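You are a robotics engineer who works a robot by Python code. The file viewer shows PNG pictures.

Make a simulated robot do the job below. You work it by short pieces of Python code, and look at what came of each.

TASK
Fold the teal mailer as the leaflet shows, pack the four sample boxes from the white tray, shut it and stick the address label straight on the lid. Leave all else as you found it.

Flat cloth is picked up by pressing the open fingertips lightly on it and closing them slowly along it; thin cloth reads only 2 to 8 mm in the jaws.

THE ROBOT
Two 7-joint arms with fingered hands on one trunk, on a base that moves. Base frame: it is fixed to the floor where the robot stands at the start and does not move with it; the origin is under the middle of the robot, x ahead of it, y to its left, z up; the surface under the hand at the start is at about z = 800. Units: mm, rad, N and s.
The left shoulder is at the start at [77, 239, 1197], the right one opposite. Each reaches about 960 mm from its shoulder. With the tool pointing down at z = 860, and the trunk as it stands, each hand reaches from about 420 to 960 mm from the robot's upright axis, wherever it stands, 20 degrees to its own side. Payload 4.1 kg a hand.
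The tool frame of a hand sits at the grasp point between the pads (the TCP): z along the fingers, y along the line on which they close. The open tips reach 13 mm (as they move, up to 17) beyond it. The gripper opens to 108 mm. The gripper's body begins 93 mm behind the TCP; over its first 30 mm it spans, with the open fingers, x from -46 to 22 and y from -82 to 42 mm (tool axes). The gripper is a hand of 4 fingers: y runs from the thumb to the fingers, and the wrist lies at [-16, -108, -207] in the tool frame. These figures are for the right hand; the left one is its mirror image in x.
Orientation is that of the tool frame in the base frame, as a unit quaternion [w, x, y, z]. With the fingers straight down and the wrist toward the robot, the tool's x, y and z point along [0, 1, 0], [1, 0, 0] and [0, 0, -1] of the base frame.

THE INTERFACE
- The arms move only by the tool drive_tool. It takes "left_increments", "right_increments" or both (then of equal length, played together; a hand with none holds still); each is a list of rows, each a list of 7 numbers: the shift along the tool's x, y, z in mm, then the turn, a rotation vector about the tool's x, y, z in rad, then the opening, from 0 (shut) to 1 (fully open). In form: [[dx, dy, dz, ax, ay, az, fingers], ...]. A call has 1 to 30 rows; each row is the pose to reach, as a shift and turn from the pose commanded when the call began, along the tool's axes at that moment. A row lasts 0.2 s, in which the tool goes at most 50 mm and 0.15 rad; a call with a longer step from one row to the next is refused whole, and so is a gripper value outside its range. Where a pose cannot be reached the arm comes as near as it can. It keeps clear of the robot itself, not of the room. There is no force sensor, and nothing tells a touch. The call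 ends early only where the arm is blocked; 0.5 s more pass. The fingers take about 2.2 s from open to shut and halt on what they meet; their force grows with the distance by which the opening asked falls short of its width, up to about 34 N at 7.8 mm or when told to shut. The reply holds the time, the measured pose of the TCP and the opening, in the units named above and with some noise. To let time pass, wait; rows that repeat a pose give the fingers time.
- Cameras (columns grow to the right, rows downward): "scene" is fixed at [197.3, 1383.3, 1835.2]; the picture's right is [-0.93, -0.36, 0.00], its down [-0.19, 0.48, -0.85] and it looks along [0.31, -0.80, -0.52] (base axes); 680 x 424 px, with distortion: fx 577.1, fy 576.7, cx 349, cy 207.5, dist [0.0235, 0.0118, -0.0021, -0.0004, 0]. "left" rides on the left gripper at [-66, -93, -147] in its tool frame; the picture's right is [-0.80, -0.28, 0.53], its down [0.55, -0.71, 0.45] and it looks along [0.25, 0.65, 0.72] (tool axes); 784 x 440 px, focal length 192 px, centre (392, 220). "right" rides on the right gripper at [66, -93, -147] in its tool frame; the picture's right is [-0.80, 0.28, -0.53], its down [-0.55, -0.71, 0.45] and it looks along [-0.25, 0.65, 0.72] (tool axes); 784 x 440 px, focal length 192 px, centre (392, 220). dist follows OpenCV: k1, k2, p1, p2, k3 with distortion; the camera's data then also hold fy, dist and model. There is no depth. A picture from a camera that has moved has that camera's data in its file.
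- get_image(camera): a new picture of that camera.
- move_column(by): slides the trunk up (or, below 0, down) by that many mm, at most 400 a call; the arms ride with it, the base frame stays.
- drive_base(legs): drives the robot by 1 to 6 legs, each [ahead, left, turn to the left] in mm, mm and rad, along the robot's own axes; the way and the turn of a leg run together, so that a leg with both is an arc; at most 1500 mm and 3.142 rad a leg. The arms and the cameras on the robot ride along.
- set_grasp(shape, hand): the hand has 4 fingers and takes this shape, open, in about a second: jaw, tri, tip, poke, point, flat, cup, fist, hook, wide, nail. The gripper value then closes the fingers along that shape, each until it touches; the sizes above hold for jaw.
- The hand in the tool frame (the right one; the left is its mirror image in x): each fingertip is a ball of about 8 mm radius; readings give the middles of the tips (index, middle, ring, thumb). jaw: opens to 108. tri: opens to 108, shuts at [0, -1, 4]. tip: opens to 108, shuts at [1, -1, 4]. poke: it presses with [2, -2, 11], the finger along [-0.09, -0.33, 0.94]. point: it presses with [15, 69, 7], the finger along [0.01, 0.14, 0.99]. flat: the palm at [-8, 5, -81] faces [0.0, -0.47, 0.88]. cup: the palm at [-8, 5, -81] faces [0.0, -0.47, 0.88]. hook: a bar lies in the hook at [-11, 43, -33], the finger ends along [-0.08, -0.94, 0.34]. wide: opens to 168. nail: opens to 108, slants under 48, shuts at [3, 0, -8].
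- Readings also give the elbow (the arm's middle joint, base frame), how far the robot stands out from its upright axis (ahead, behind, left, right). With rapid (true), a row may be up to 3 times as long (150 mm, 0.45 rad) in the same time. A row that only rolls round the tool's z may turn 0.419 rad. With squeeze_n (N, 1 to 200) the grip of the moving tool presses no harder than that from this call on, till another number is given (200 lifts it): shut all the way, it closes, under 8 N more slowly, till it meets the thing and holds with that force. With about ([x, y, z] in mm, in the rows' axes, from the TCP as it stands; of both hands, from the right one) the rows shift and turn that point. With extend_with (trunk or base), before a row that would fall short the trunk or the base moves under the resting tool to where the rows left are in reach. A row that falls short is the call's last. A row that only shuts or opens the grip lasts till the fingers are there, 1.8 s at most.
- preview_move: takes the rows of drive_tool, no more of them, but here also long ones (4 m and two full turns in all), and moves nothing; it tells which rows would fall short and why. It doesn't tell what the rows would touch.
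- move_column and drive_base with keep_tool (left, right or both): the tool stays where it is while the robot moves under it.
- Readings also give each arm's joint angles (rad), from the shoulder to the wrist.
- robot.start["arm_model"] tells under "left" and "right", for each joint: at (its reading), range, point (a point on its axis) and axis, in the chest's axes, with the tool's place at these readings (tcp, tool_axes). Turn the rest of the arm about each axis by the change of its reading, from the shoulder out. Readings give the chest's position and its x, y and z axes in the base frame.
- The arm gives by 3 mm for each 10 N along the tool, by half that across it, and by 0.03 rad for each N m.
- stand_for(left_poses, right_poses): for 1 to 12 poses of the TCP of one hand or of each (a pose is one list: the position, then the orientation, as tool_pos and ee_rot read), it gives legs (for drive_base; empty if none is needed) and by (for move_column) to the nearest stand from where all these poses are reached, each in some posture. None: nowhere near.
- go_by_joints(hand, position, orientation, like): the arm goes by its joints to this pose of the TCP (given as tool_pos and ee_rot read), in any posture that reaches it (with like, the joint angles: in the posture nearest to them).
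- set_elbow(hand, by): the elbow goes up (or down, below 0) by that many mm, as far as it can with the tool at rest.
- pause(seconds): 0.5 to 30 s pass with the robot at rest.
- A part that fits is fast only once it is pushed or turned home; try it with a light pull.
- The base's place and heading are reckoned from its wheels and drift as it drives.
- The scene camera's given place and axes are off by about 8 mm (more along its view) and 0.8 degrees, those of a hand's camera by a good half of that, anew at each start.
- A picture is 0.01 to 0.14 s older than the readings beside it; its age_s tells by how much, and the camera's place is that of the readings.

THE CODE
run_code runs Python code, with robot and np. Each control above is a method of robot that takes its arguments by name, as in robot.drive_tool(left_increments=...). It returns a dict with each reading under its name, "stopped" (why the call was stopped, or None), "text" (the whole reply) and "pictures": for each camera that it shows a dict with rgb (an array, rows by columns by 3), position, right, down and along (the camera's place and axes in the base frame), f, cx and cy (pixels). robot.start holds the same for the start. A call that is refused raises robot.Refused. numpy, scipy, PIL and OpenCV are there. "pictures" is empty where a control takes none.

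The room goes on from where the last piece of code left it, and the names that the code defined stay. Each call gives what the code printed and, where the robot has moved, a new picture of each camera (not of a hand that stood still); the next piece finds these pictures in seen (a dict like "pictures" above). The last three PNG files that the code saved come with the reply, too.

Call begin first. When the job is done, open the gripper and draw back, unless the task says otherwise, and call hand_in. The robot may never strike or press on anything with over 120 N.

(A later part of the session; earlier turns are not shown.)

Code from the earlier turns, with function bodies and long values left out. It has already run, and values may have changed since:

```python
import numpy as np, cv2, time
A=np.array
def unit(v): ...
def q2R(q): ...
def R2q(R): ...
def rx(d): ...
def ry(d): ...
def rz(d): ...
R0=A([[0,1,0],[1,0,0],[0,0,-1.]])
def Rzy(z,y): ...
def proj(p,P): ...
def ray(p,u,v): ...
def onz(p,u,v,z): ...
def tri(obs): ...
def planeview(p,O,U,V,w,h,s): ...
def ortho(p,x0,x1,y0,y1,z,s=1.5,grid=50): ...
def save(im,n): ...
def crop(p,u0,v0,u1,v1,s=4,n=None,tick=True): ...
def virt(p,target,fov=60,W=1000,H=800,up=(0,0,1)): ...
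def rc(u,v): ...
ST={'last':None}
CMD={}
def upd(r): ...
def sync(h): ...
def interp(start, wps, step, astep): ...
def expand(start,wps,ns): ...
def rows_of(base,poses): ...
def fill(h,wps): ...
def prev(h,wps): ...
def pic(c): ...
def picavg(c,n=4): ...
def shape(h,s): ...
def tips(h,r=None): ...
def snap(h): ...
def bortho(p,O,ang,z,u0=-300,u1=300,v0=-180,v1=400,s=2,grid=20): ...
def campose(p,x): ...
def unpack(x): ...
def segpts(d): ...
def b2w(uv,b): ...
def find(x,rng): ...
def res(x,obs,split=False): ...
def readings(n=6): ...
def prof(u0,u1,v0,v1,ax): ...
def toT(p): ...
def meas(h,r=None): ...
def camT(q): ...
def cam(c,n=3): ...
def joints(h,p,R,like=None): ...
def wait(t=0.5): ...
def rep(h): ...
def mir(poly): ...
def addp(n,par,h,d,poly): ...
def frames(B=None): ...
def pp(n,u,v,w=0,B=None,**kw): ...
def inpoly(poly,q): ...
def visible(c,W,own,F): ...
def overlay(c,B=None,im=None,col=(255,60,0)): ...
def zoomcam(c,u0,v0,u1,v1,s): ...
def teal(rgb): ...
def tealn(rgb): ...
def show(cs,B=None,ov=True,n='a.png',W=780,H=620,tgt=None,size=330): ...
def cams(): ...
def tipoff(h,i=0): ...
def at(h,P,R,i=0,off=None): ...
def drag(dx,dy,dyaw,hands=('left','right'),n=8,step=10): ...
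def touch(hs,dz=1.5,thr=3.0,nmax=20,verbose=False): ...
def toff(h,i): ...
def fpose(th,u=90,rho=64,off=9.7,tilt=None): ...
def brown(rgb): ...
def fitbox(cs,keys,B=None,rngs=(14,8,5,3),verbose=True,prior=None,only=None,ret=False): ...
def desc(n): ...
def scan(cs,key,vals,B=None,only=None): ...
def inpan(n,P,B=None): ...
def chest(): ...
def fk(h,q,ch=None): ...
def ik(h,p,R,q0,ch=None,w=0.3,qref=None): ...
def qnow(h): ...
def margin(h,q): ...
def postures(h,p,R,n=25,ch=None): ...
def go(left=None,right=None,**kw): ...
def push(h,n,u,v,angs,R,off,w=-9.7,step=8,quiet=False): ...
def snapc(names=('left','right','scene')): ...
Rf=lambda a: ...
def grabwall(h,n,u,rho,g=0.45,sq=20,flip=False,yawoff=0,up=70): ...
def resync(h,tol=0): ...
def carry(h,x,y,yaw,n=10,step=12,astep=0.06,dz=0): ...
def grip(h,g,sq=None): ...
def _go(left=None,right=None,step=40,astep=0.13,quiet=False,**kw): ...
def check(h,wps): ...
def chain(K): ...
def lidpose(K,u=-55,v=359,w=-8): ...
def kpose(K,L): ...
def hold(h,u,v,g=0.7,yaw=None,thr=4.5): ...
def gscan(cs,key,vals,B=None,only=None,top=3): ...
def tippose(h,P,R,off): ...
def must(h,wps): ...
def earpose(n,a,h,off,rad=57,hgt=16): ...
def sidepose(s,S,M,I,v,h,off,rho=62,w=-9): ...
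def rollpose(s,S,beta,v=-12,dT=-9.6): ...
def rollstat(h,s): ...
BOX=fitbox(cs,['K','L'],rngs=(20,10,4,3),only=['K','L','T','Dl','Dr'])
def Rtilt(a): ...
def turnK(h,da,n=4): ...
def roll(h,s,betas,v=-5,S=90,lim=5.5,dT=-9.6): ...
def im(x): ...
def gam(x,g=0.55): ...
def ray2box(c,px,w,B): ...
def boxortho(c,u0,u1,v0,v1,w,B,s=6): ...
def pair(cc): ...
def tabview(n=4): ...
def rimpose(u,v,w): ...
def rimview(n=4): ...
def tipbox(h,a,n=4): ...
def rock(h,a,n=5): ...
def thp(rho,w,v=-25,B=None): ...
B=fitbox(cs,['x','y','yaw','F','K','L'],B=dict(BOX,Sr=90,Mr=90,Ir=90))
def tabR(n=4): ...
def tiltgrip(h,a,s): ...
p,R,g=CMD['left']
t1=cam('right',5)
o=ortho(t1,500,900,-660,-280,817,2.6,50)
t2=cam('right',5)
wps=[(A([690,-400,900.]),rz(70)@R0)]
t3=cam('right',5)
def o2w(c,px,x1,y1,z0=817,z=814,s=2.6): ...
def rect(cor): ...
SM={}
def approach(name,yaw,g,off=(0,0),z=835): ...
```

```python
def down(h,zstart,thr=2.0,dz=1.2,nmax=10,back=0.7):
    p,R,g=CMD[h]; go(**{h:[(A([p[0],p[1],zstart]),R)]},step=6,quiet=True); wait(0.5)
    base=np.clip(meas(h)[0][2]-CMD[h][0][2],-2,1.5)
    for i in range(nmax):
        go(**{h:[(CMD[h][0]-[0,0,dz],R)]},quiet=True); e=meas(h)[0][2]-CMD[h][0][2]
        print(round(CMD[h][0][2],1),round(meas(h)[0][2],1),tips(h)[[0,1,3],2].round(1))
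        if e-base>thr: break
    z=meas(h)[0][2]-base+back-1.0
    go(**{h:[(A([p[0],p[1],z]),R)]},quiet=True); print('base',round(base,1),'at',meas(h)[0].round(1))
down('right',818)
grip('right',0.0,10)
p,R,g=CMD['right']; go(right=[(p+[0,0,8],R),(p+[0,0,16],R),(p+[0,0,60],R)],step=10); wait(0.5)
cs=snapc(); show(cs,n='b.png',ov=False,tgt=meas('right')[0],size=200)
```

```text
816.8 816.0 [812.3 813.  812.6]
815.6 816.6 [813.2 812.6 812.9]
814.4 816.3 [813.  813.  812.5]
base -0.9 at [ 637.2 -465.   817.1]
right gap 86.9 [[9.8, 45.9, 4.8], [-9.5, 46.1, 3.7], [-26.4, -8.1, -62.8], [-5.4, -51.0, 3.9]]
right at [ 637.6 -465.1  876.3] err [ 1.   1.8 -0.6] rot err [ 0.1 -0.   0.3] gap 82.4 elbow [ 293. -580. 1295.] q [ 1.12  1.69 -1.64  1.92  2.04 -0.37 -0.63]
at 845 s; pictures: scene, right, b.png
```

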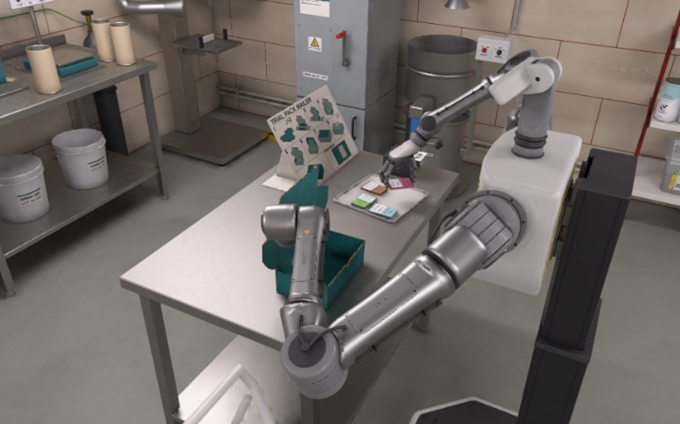

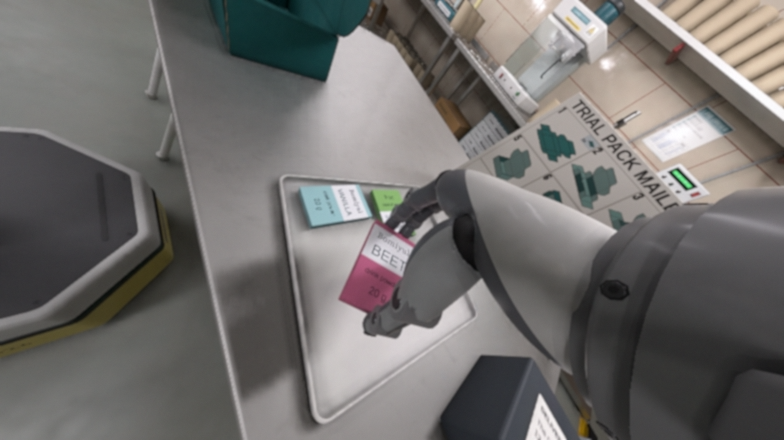

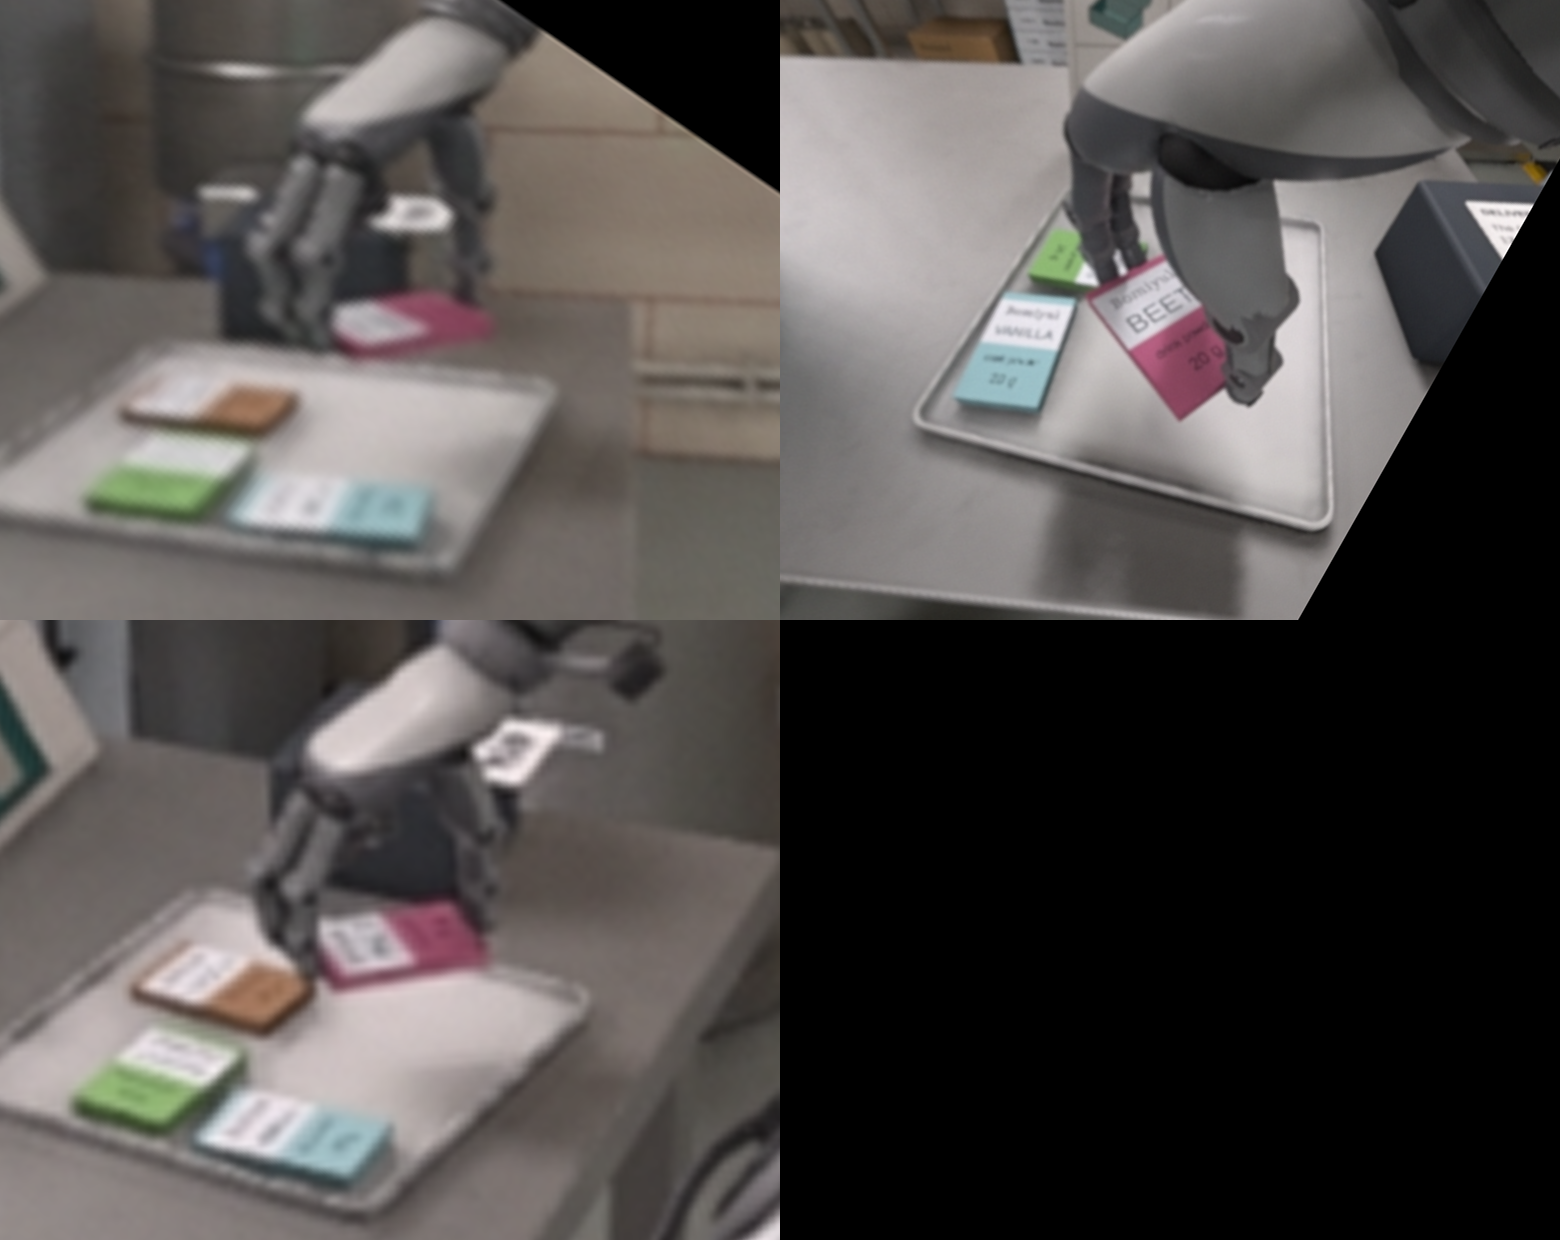

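```python
go(left=[(pp('B',-260,-50,120),rz(-75)@R0)],quiet=True)
def carryin(u,v,yaw,ztop=915):
    R=rz(BOX['yaw']+yaw)@R0; p=CMD['right'][0]; P=pp('B',u,v,0)
    wps=[(A([p[0],p[1],ztop]),CMD['right'][1]),(A([640,-190,ztop]),rz(80)@R0),(A([*pp('B',u,v-12,0)[:2],ztop]),R)]
    must('right',wps+[(A([P[0],P[1],816]),R)])
    go(right=wps,step=25,astep=0.1); wait(0.5)
    return P,R
P,R=carryin(-36,0,90)
cs=cams(); B=fitbox(cs,['x','y','yaw','F','K','L'],B=BOX); BOX.update(B)
show(cs,n='b.png'); print(ST['last']['right_finger_gap'])
```

```text
right at [646.1  80.9 916.7] err [-2.9  1.3  1.7] rot err [ 0.2 -0.1 -0.1] gap 81.8 elbow [ 570. -344. 1228.] q [ 1.43  0.71 -1.58  1.98  1.44 -0.61 -0.02]
fit n 771 good 644 med 0.49 x=660.4(0.2) y=43.4(0.3) yaw=1.6(0.1) F=86.9(0.2) K=86.3(0.7) L=6.5(0.9)
82.7
at 852 s; pictures: scene, right, left, b.png
```

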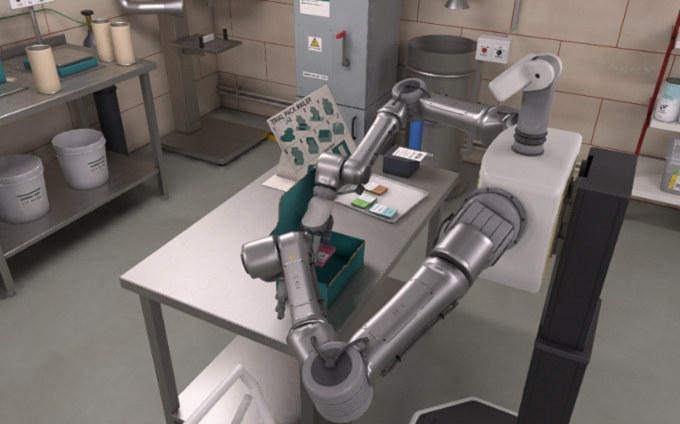

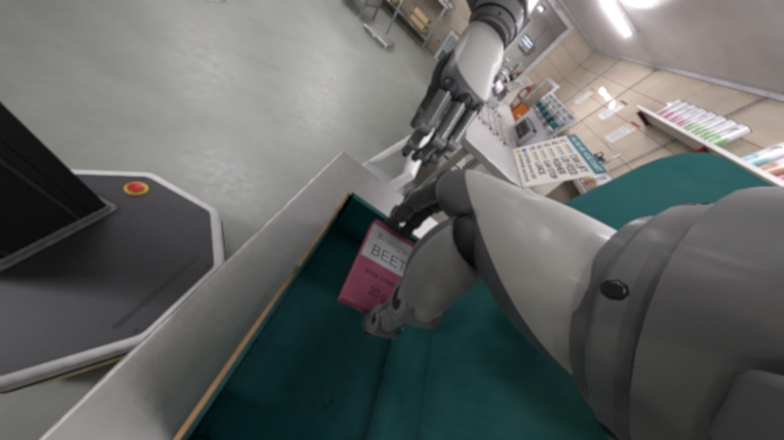

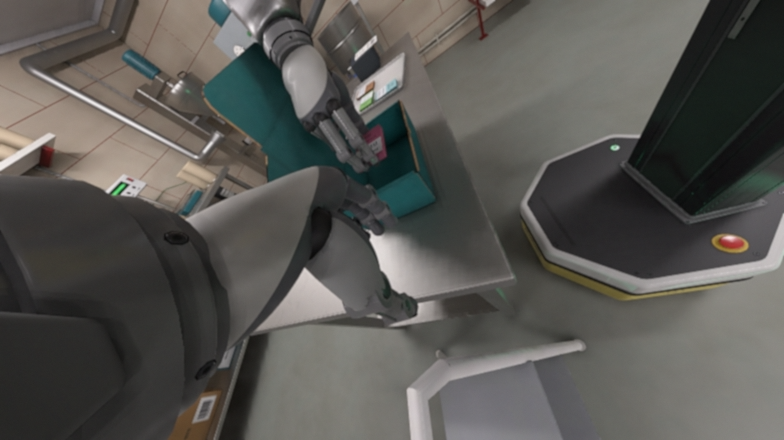

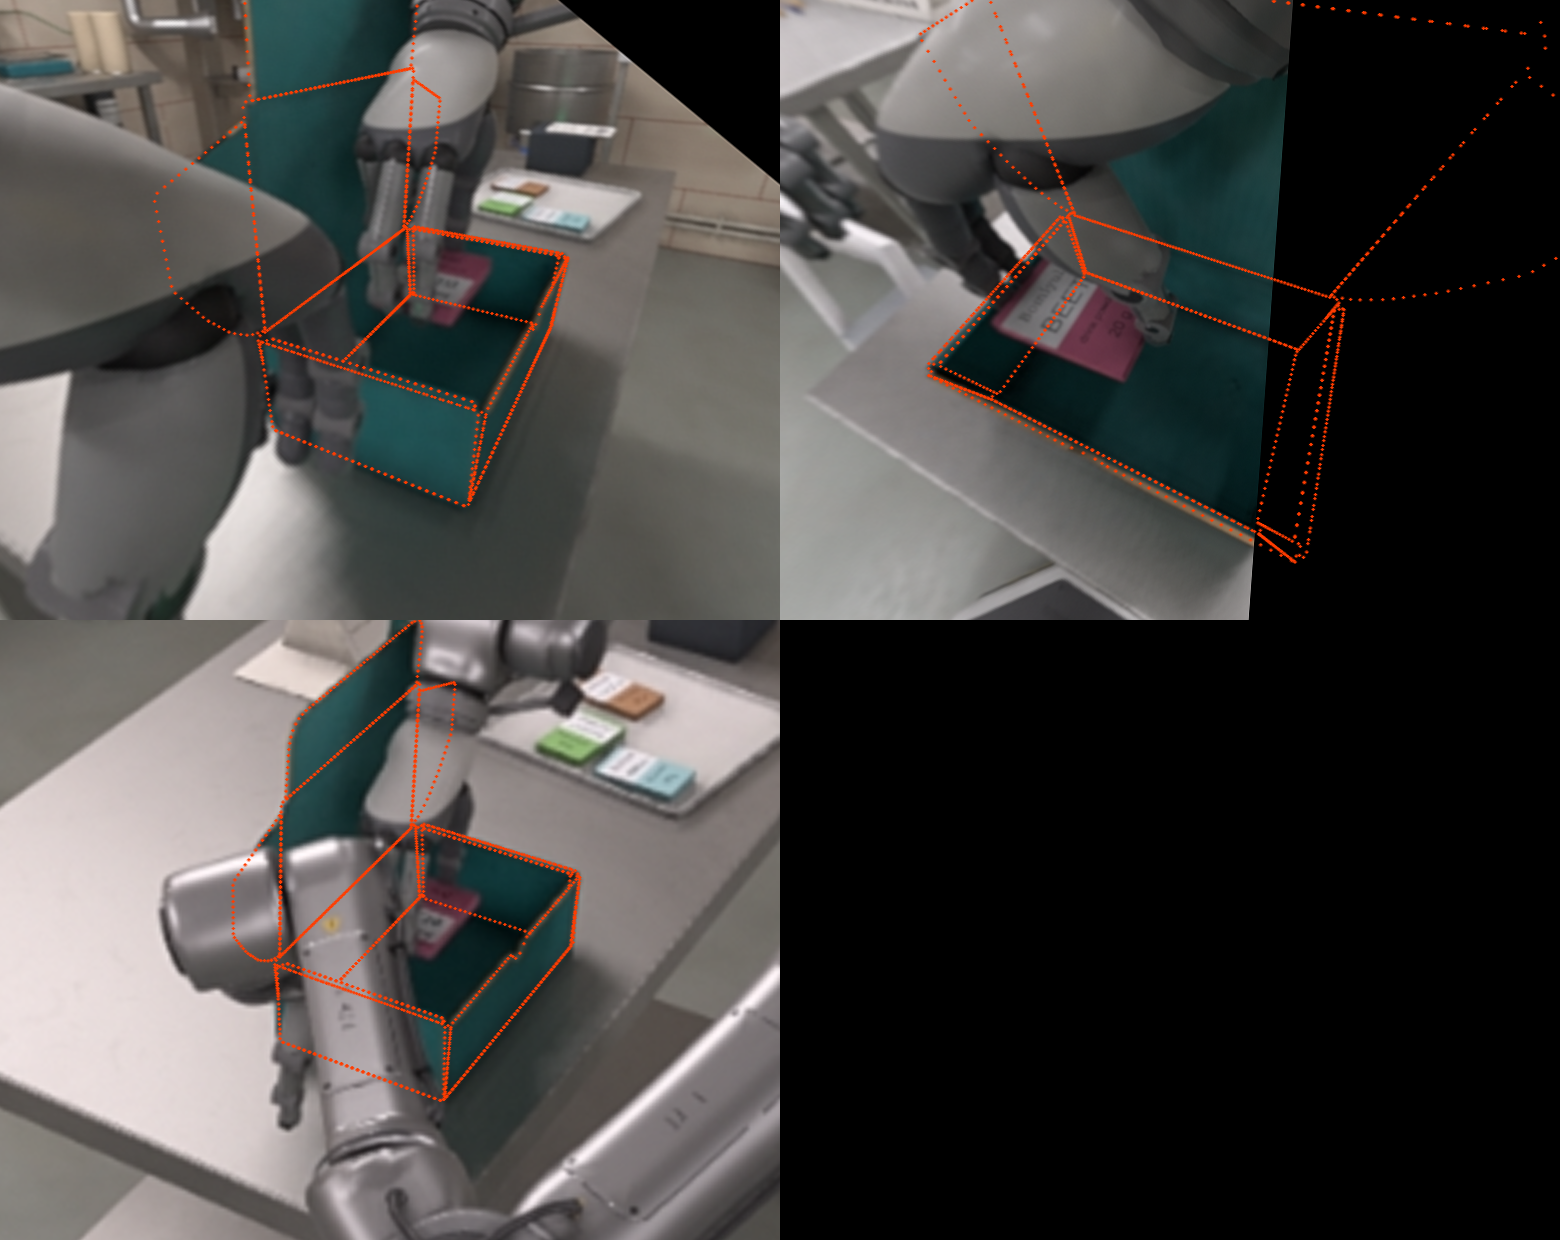

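```python
def putdown(u,v,z,g):
    R=CMD['right'][1]; P=pp('B',u,v,0)
    go(right=[(A([P[0],P[1],z+12]),R)],step=15,quiet=True)
    go(right=[(A([P[0],P[1],z]),R)],step=4); wait(0.5)
    grip('right',g)
    go(right=[(A([P[0],P[1],z+30]),R),(A([*pp('B',u,v-12,0)[:2],915]),R)],step=15,quiet=True)
putdown(-36,2,816.3,0.87)
cs=snapc(); show(cs,n='b.png',ov=False)
go(right=[(A([640,-190,915.]),rz(80)@R0)],quiet=True)
save(approach('cocoa',SM['cocoa']['yaw']+90,0.66,off=(0,10)),'a.png')
```

```text
right at [661.5  81.7 818.2] err [0.1 2.2 1.9] rot err [0.  0.  0.3] gap 83.2 elbow [ 565. -323. 1167.] q [ 1.29  0.61 -1.64  1.8   1.39 -0.54 -0.16]
right gap 96.0 [[9.1, 53.9, 4.5], [-9.7, 55.4, 3.9], [-27.4, -7.1, -64.6], [-5.9, -53.6, 2.9]]
right at [ 734.7 -488.9  835.4] err [2.5 2.3 0.4] rot err [ 0.1 -0.1  0.2] gap 72.2 elbow [ 431. -519. 1187.] q [ 0.99  1.19 -1.26  1.02  2.35 -1.21 -1.66]
[[ 733.  -445.9  831.6]
 [ 751.  -447.4  832.4]
 [ 760.2 -499.8  895.5]
 [ 733.  -533.6  832. ]]
at 867 s; pictures: scene, right, b.png, a.png
```

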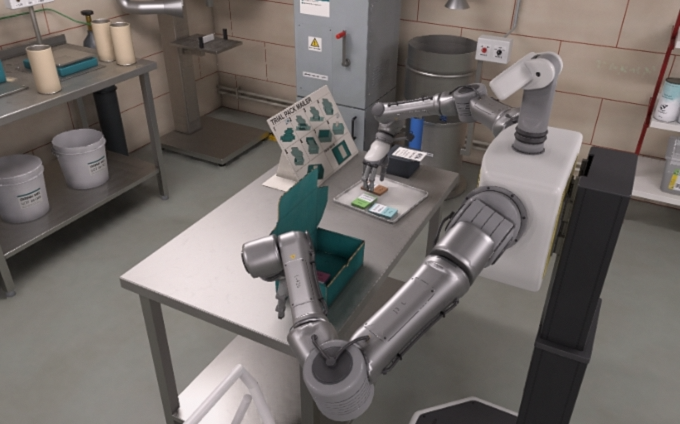

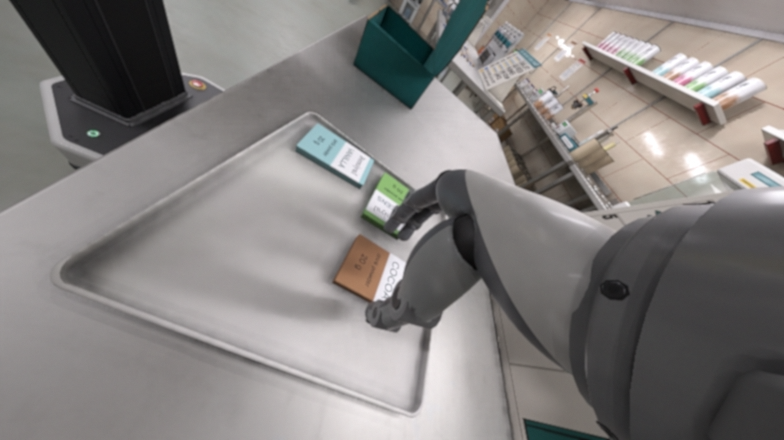

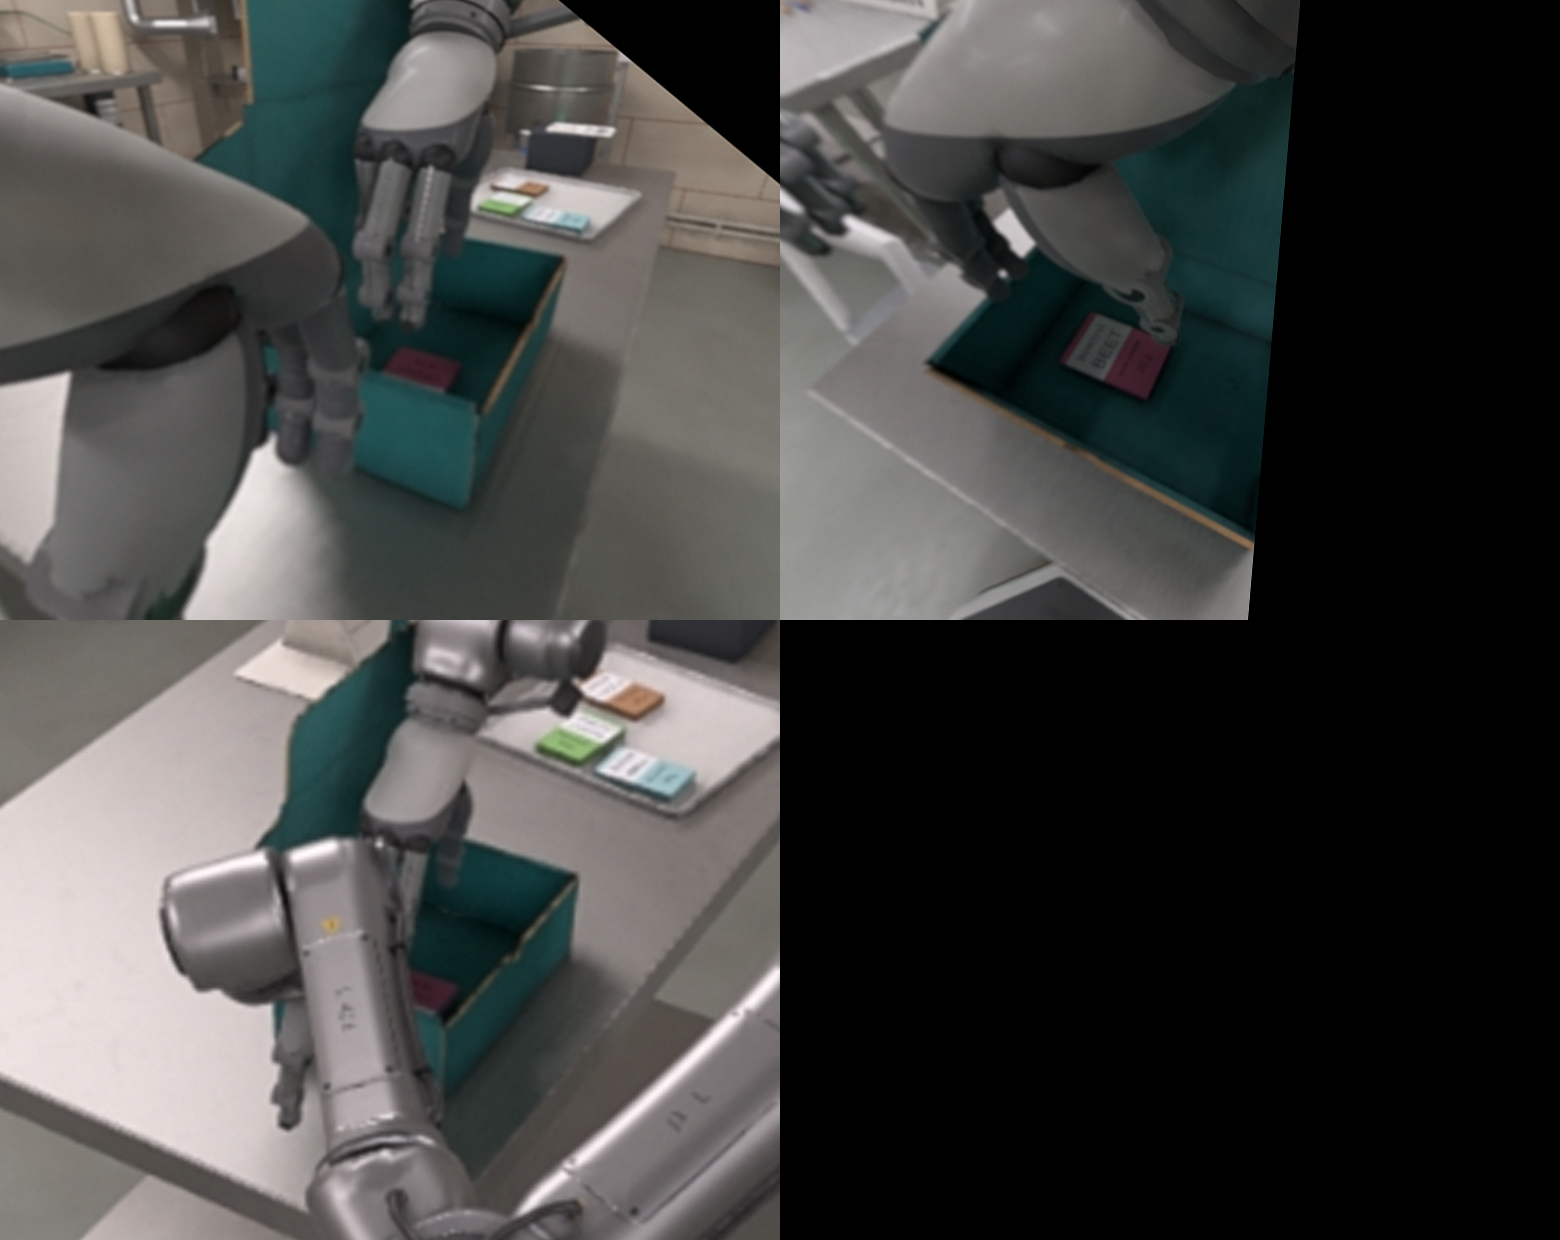

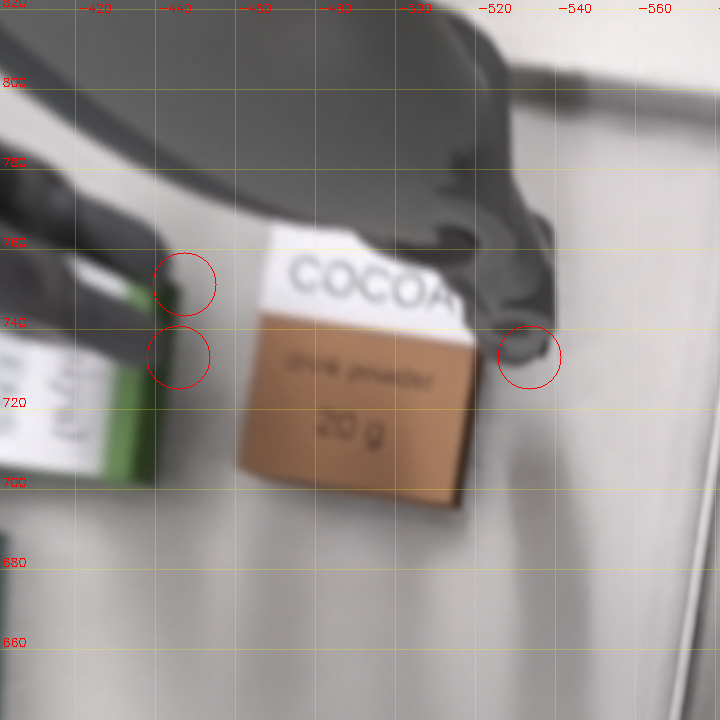

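```python
p,R,g=CMD['right']; go(right=[(p+[-2,-4.5,0],R,0.63)],quiet=True); wait(0.5)
down('right',818)
grip('right',0.0,10)
p,R,g=CMD['right']; go(right=[(p+[0,0,8],R),(p+[0,0,16],R),(p+[0,0,60],R)],step=10); wait(0.5)
print('gap',ST['last']['right_finger_gap'])
assert 45<ST['last']['right_finger_gap']<62
P,R=carryin(56,0,90)
c=cam('right',3); save(boxortho(c,-120,120,-80,80,13,BOX,4),'a.png')
cs=snapc(); show(cs,n='b.png',ov=False)
```

```text
816.8 817.9 [814.9 814.2 815.1]
815.6 817.4 [814.5 813.3 814.5]
814.4 817.0 [814.1 813.6 814.1]
base -0.1 at [ 732.9 -495.3  816.6]
right gap 48.3 [[8.7, 31.0, 5.0], [-8.5, 32.3, 3.9], [-27.1, -4.1, -70.4], [-3.4, -33.9, 3.2]]
right at [ 731.9 -497.3  877.5] err [ 1.6 -1.6  0.7] rot err [ 0.1 -0.1  0.2] gap 48.1 elbow [ 417. -531. 1212.] q [ 1.03  1.26 -1.25  1.08  2.35 -1.24 -1.61]
gap 48.3
right at [649.  -13.9 917. ] err [-0.9 -1.1  2. ] rot err [ 0.2 -0.2  0.2] gap 48.3 elbow [ 528. -415. 1244.] q [ 1.4   0.93 -1.58  2.07  1.6  -0.61 -0.26]
at 884 s; pictures: scene, right, a.png, b.png
```

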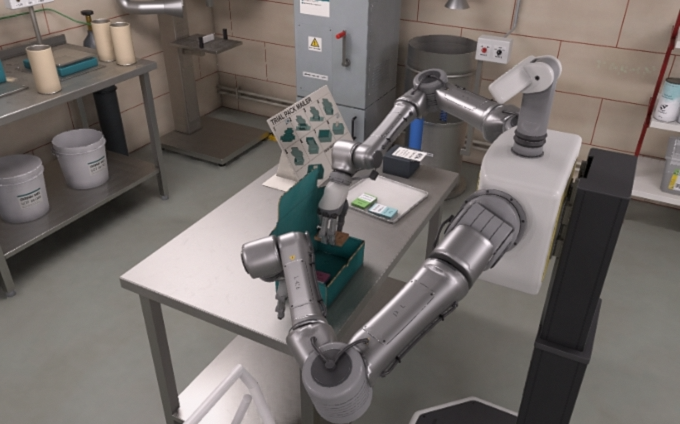

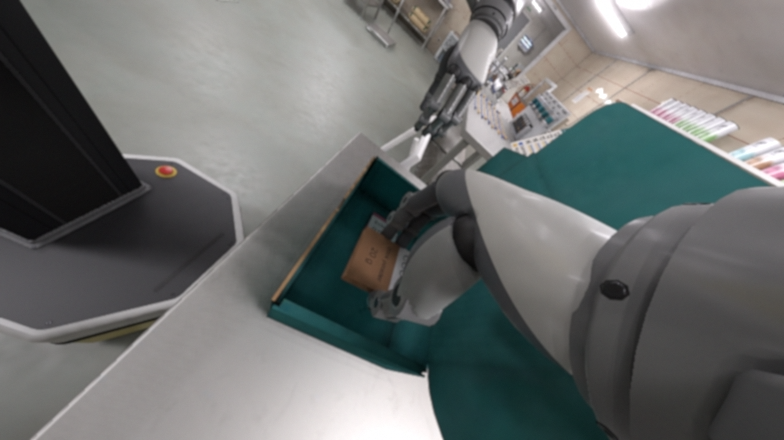

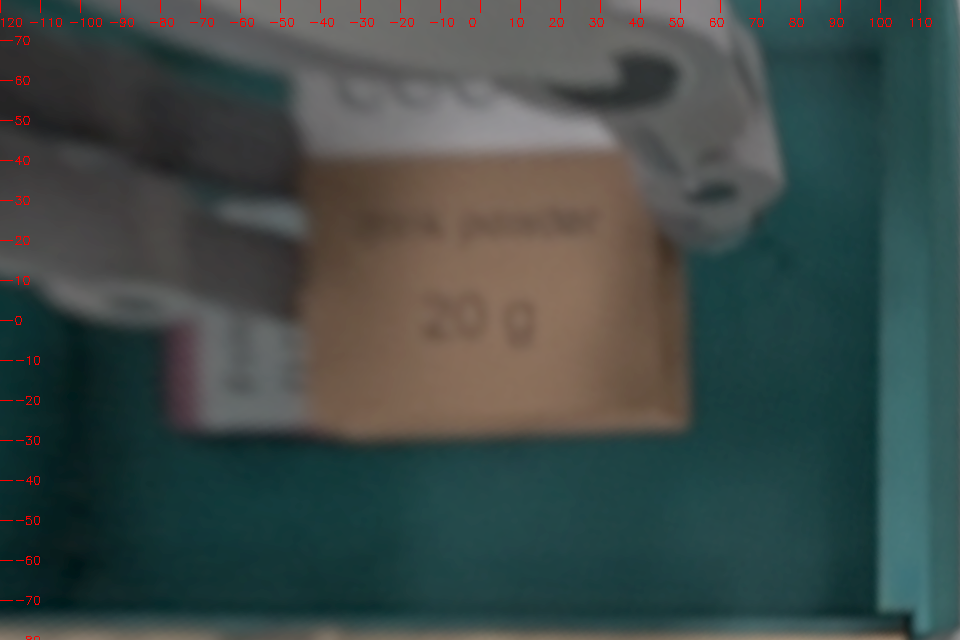

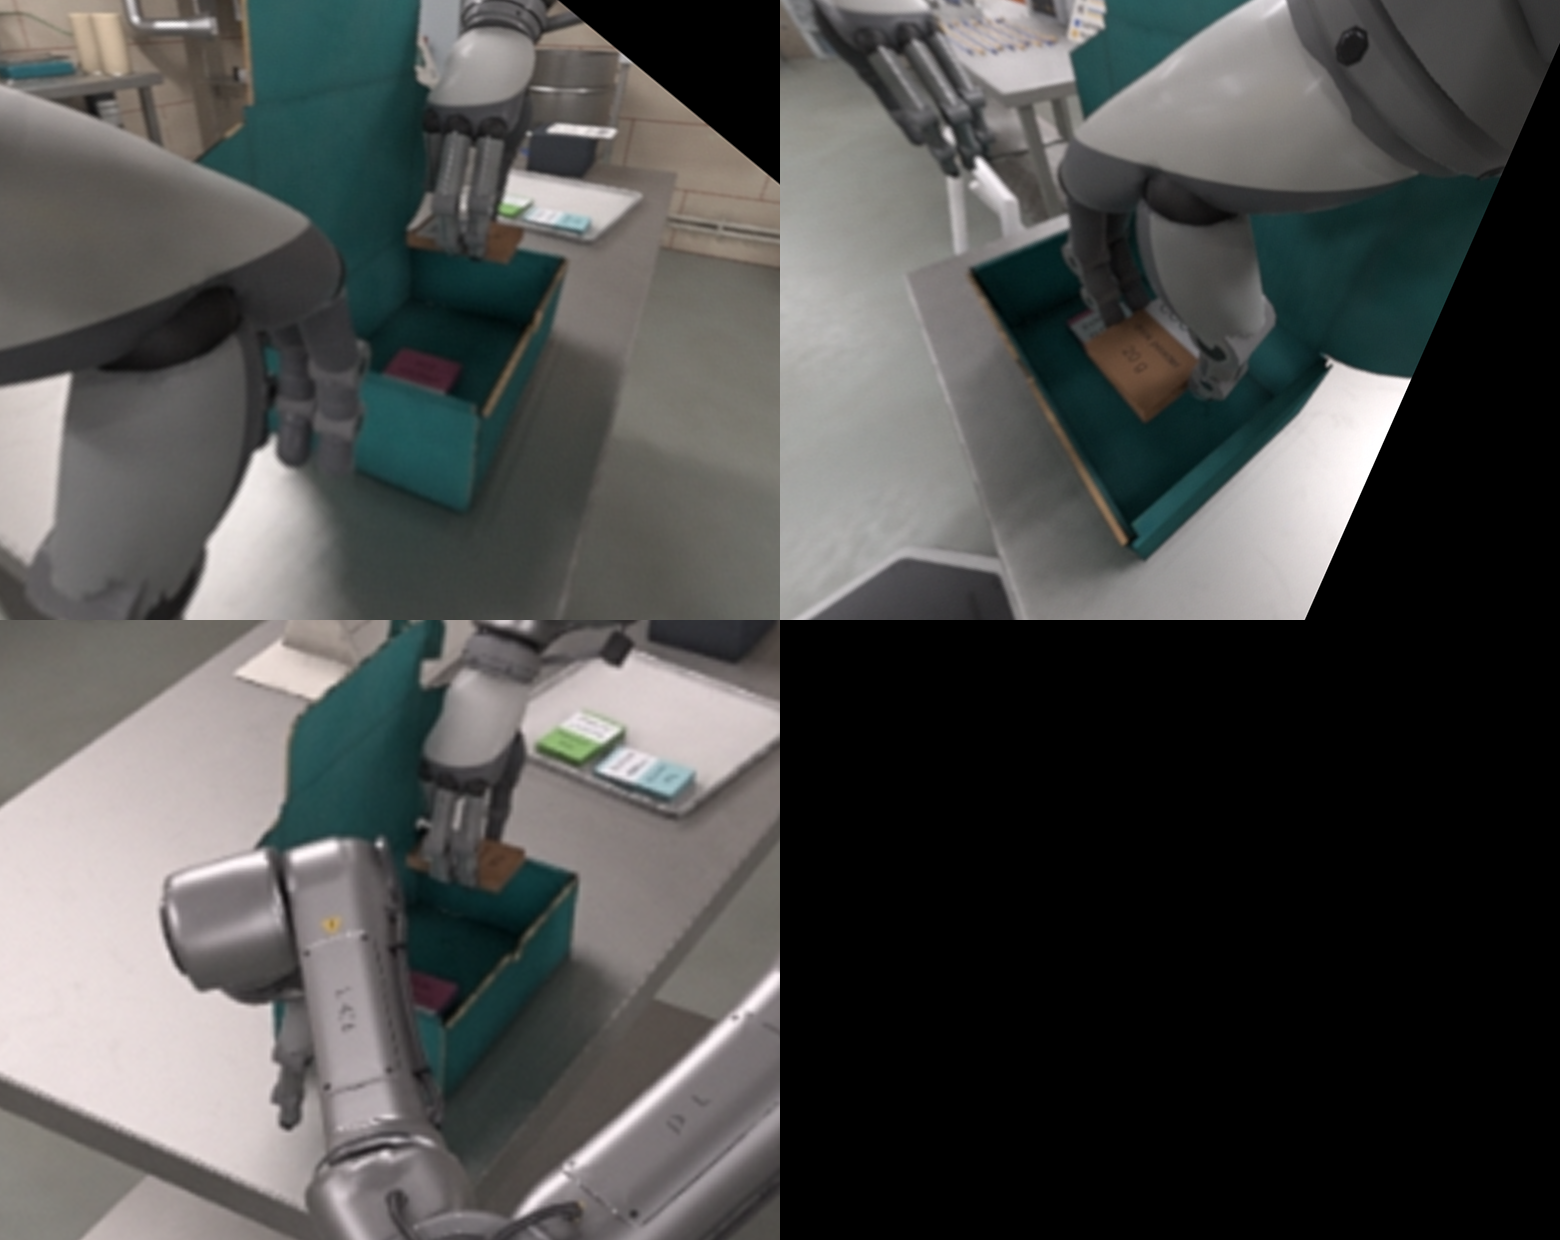

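```python
putdown(56,0,815.8,0.58)
c=cam('right',3); save(boxortho(c,-120,120,-80,80,13,BOX,4),'b.png')
go(right=[(A([640,-190,915.]),rz(80)@R0)],quiet=True)
save(approach('green',SM['green']['yaw']-90,0.63,off=(2,-12)),'a.png')
```

```text
right at [661.8 -10.3 816. ] err [-0.1  2.3  0.2] rot err [0.2 0.  0.3] gap 48.2 elbow [ 537. -394. 1178.] q [ 1.27  0.81 -1.64  1.9   1.52 -0.53 -0.35]
right gap 63.0 [[10.0, 38.8, 5.5], [-9.0, 39.4, 3.5], [-27.2, -6.7, -58.3], [-4.5, -40.1, 3.8]]
right at [ 735.7 -405.3  837.9] err [0.3 1.3 2.9] rot err [0.2 0.2 0.1] gap 67.8 elbow [ 356. -562. 1188.] q [ 0.8   1.38 -1.36  1.9   0.52 -0.75  1.42]
[[ 777.  -400.6  833. ]
 [ 776.5 -419.6  834.4]
 [ 725.5 -431.2  896.3]
 [ 693.7 -403.5  835.2]]
at 899 s; pictures: scene, right, b.png, a.png
```

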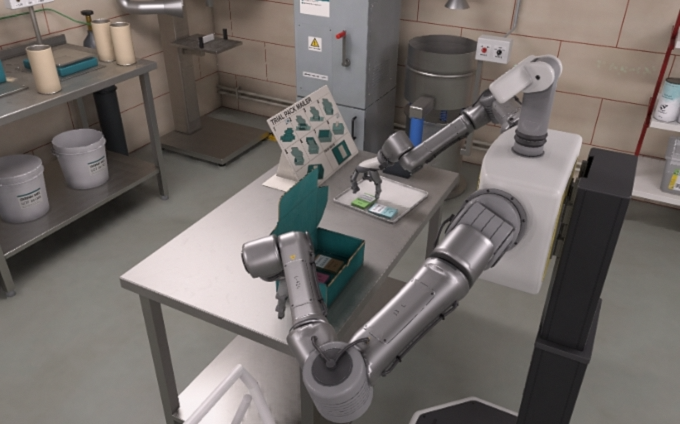

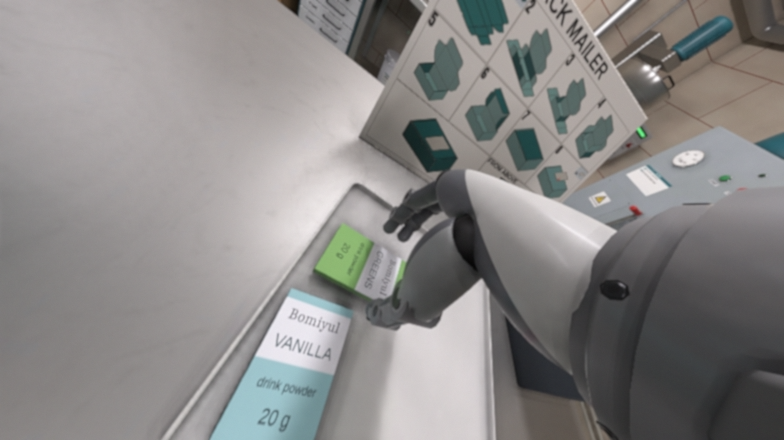

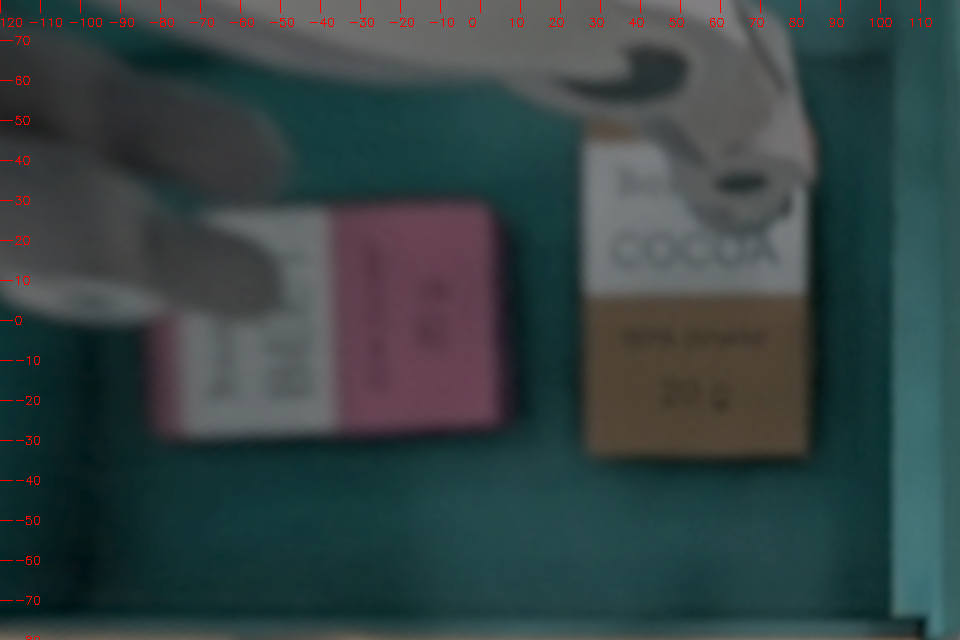

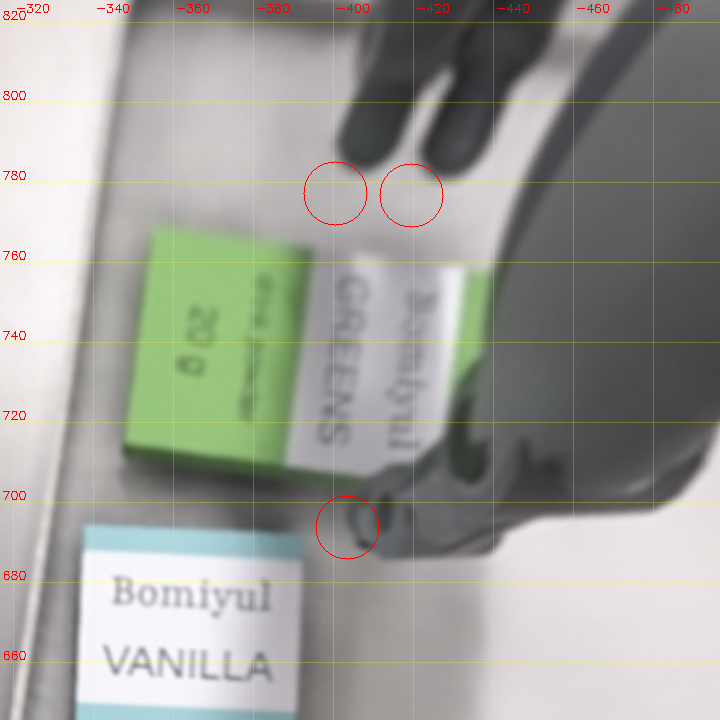

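```python
down('right',818)
zg=CMD['right'][0][2]
grip('right',0.0,10)
p,R,g=CMD['right']; ex=R[:,0]
go(right=[(p+[0,0,6],R),(p+[0,0,6]-ex*32,R),(p-ex*32,R)],step=10); wait(0.5)
grip('right',0.6)
go(right=[(p-ex*32+[0,0,2],R),(p-ex*12+[0,0,2],R),(p-ex*12,R)],step=10,quiet=True); wait(0.5)
grip('right',0.0,10)
p,R,g=CMD['right']; go(right=[(p+[0,0,8],R),(p+[0,0,16],R),(p+[0,0,60],R)],step=10); wait(0.5)
print('gap',ST['last']['right_finger_gap'])
assert 45<ST['last']['right_finger_gap']<62
P,R=carryin(56,0,90)
cs=snapc(); show(cs,n='b.png',ov=False)
```

```text
816.8 816.6 [811.6 813.  813.8]
815.6 816.3 [811.3 812.8 813.5]
814.4 817.4 [813.5 814.  814.4]
813.2 817.0 [813.4 813.2 813.9]
base 1.1 at [ 735.5 -403.8  818. ]
right gap 50.6 [[10.0, 33.3, 4.0], [-8.7, 33.0, 4.2], [-27.8, -5.2, -70.6], [-3.0, -33.1, 3.4]]
right at [ 732.4 -436.1  816.5] err [1.5 2.2 0.9] rot err [0.  0.  0.2] gap 50.2 elbow [ 346. -567. 1183.] q [ 0.74  1.38 -1.34  1.83  0.5  -0.66  1.4 ]
right gap 54.8 [[8.9, 35.1, 3.5], [-8.4, 36.7, 3.8], [-27.2, -7.1, -61.7], [-2.9, -32.6, 3.0]]
right gap 50.3 [[10.7, 30.9, 4.1], [-9.6, 32.5, 3.8], [-26.5, -6.3, -70.2], [-2.9, -33.8, 3.5]]
right at [ 733.6 -415.9  876. ] err [-0.2  2.6  0.4] rot err [0.2 0.2 0.1] gap 49.7 elbow [ 344. -571. 1215.] q [ 0.85  1.46 -1.35  1.96  0.62 -0.76  1.36]
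gap 49.6
right at [648.  -12.8 918. ] err [-1.9  0.   3. ] rot err [ 0.1 -0.1  0.5] gap 49.3 elbow [ 529. -412. 1247.] q [ 1.42  0.93 -1.59  2.08  1.61 -0.6  -0.26]
at 925 s; pictures: scene, right, b.png
```

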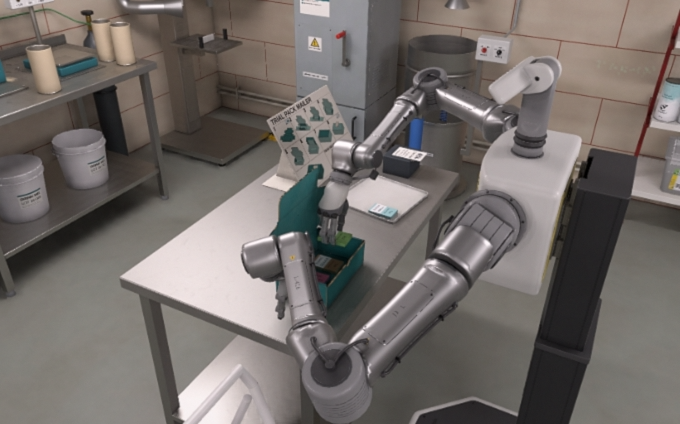

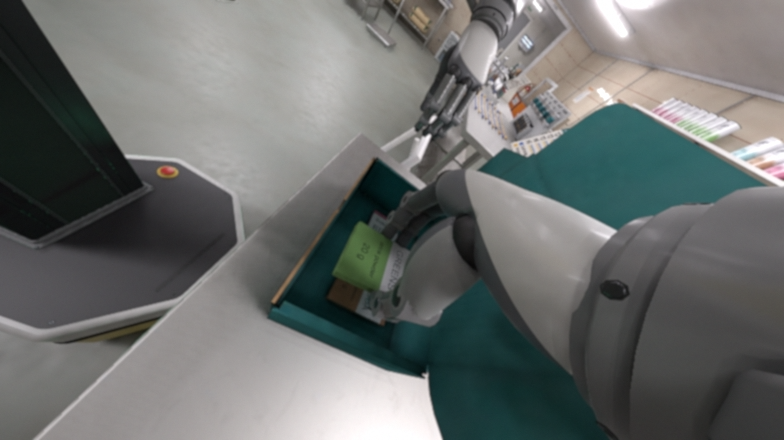

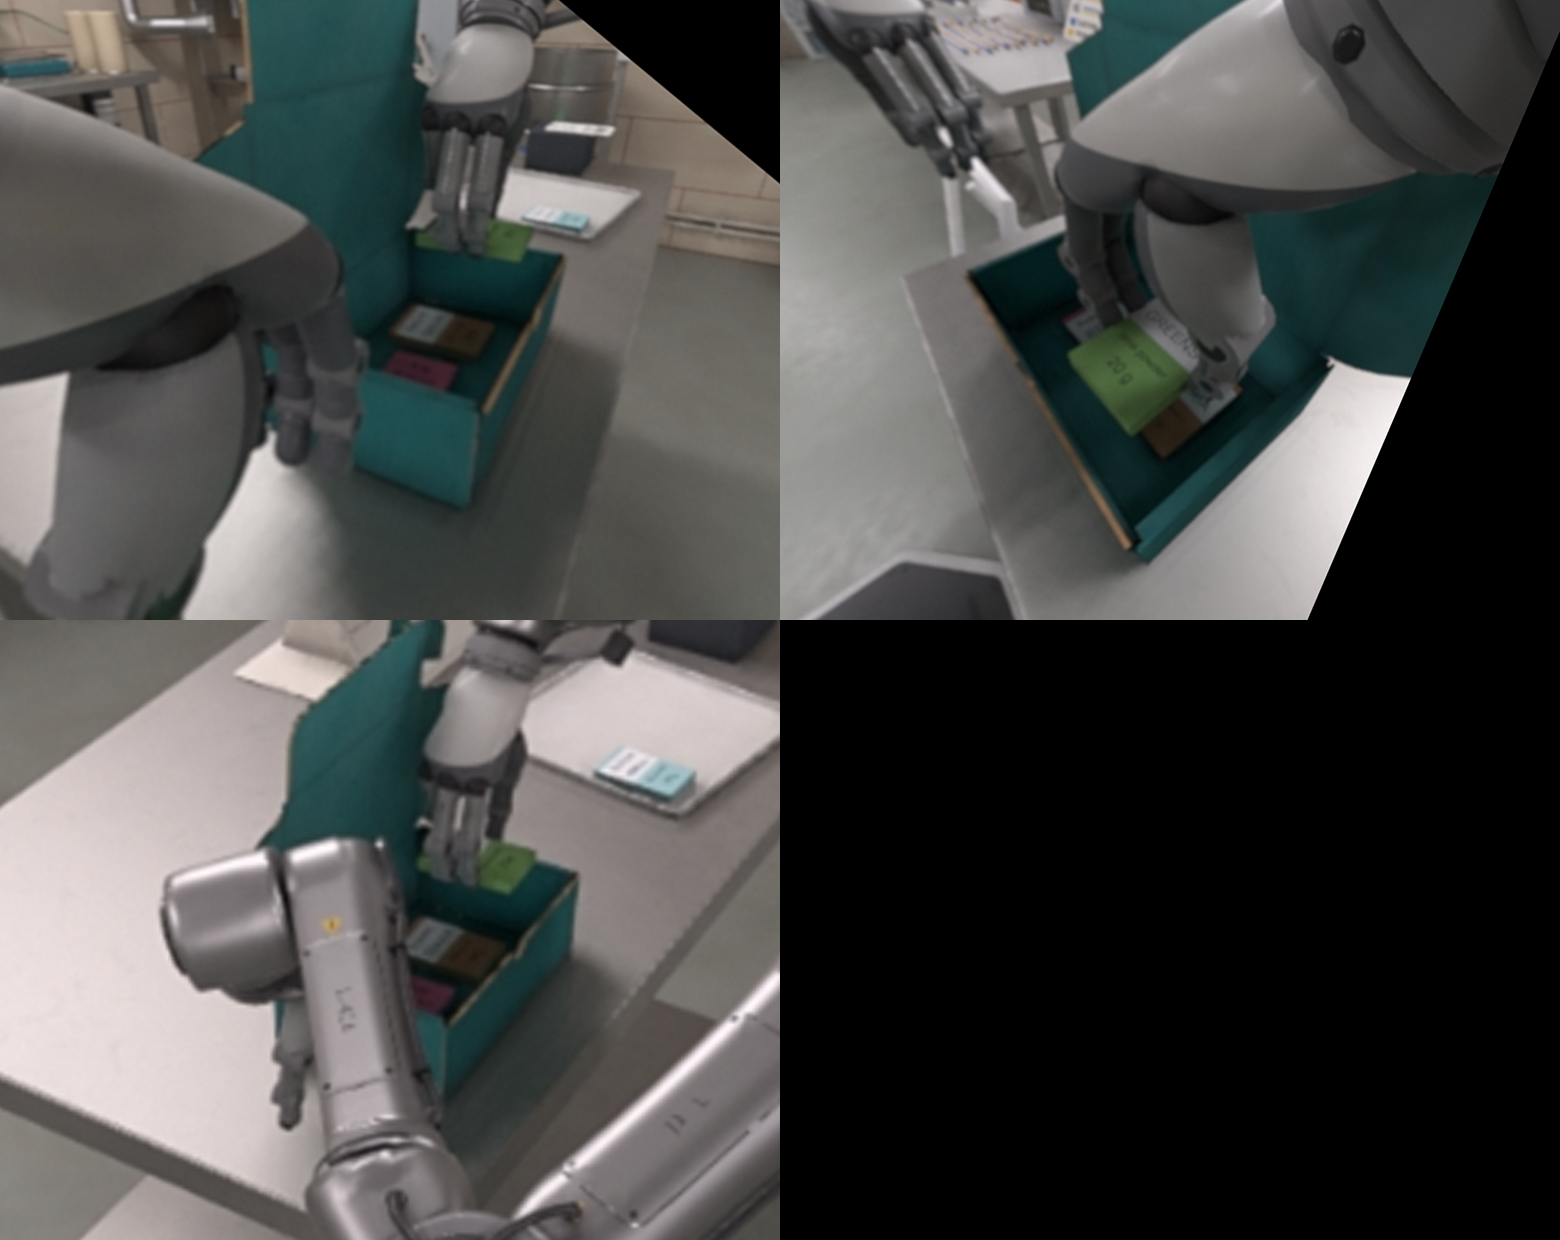

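```python
putdown(56,5,828.8,0.6)
c=cam('right',3); save(boxortho(c,-120,120,-80,80,25,BOX,4),'b.png')
go(right=[(A([640,-190,915.]),rz(80)@R0)],quiet=True)
save(approach('blue',SM['blue']['yaw'],0.92,off=(5,-3),z=832),'a.png')
```

```text
right at [665.5 -10.8 830.6] err [-1.5  1.6  1.8] rot err [ 0.1 -0.1  0.5] gap 49.3 elbow [ 538. -396. 1187.] q [ 1.29  0.83 -1.63  1.91  1.55 -0.55 -0.36]
right gap 64.1 [[10.1, 39.6, 4.7], [-10.1, 40.1, 3.8], [-27.2, -8.2, -59.3], [-3.7, -40.9, 3.6]]
right at [ 653.  -365.7  833.2] err [-1.2  2.2  1.2] rot err [ 0.  -0.2  0.4] gap 99.9 elbow [ 311. -580. 1192.] q [ 0.63  1.46 -1.32  2.14  0.31 -0.79  1.51]
[[ 710.3 -357.6  829.6]
 [ 710.2 -376.5  829.1]
 [ 643.8 -392.5  892.8]
 [ 595.3 -371.1  830. ]]
at 939 s; pictures: scene, right, b.png, a.png
```

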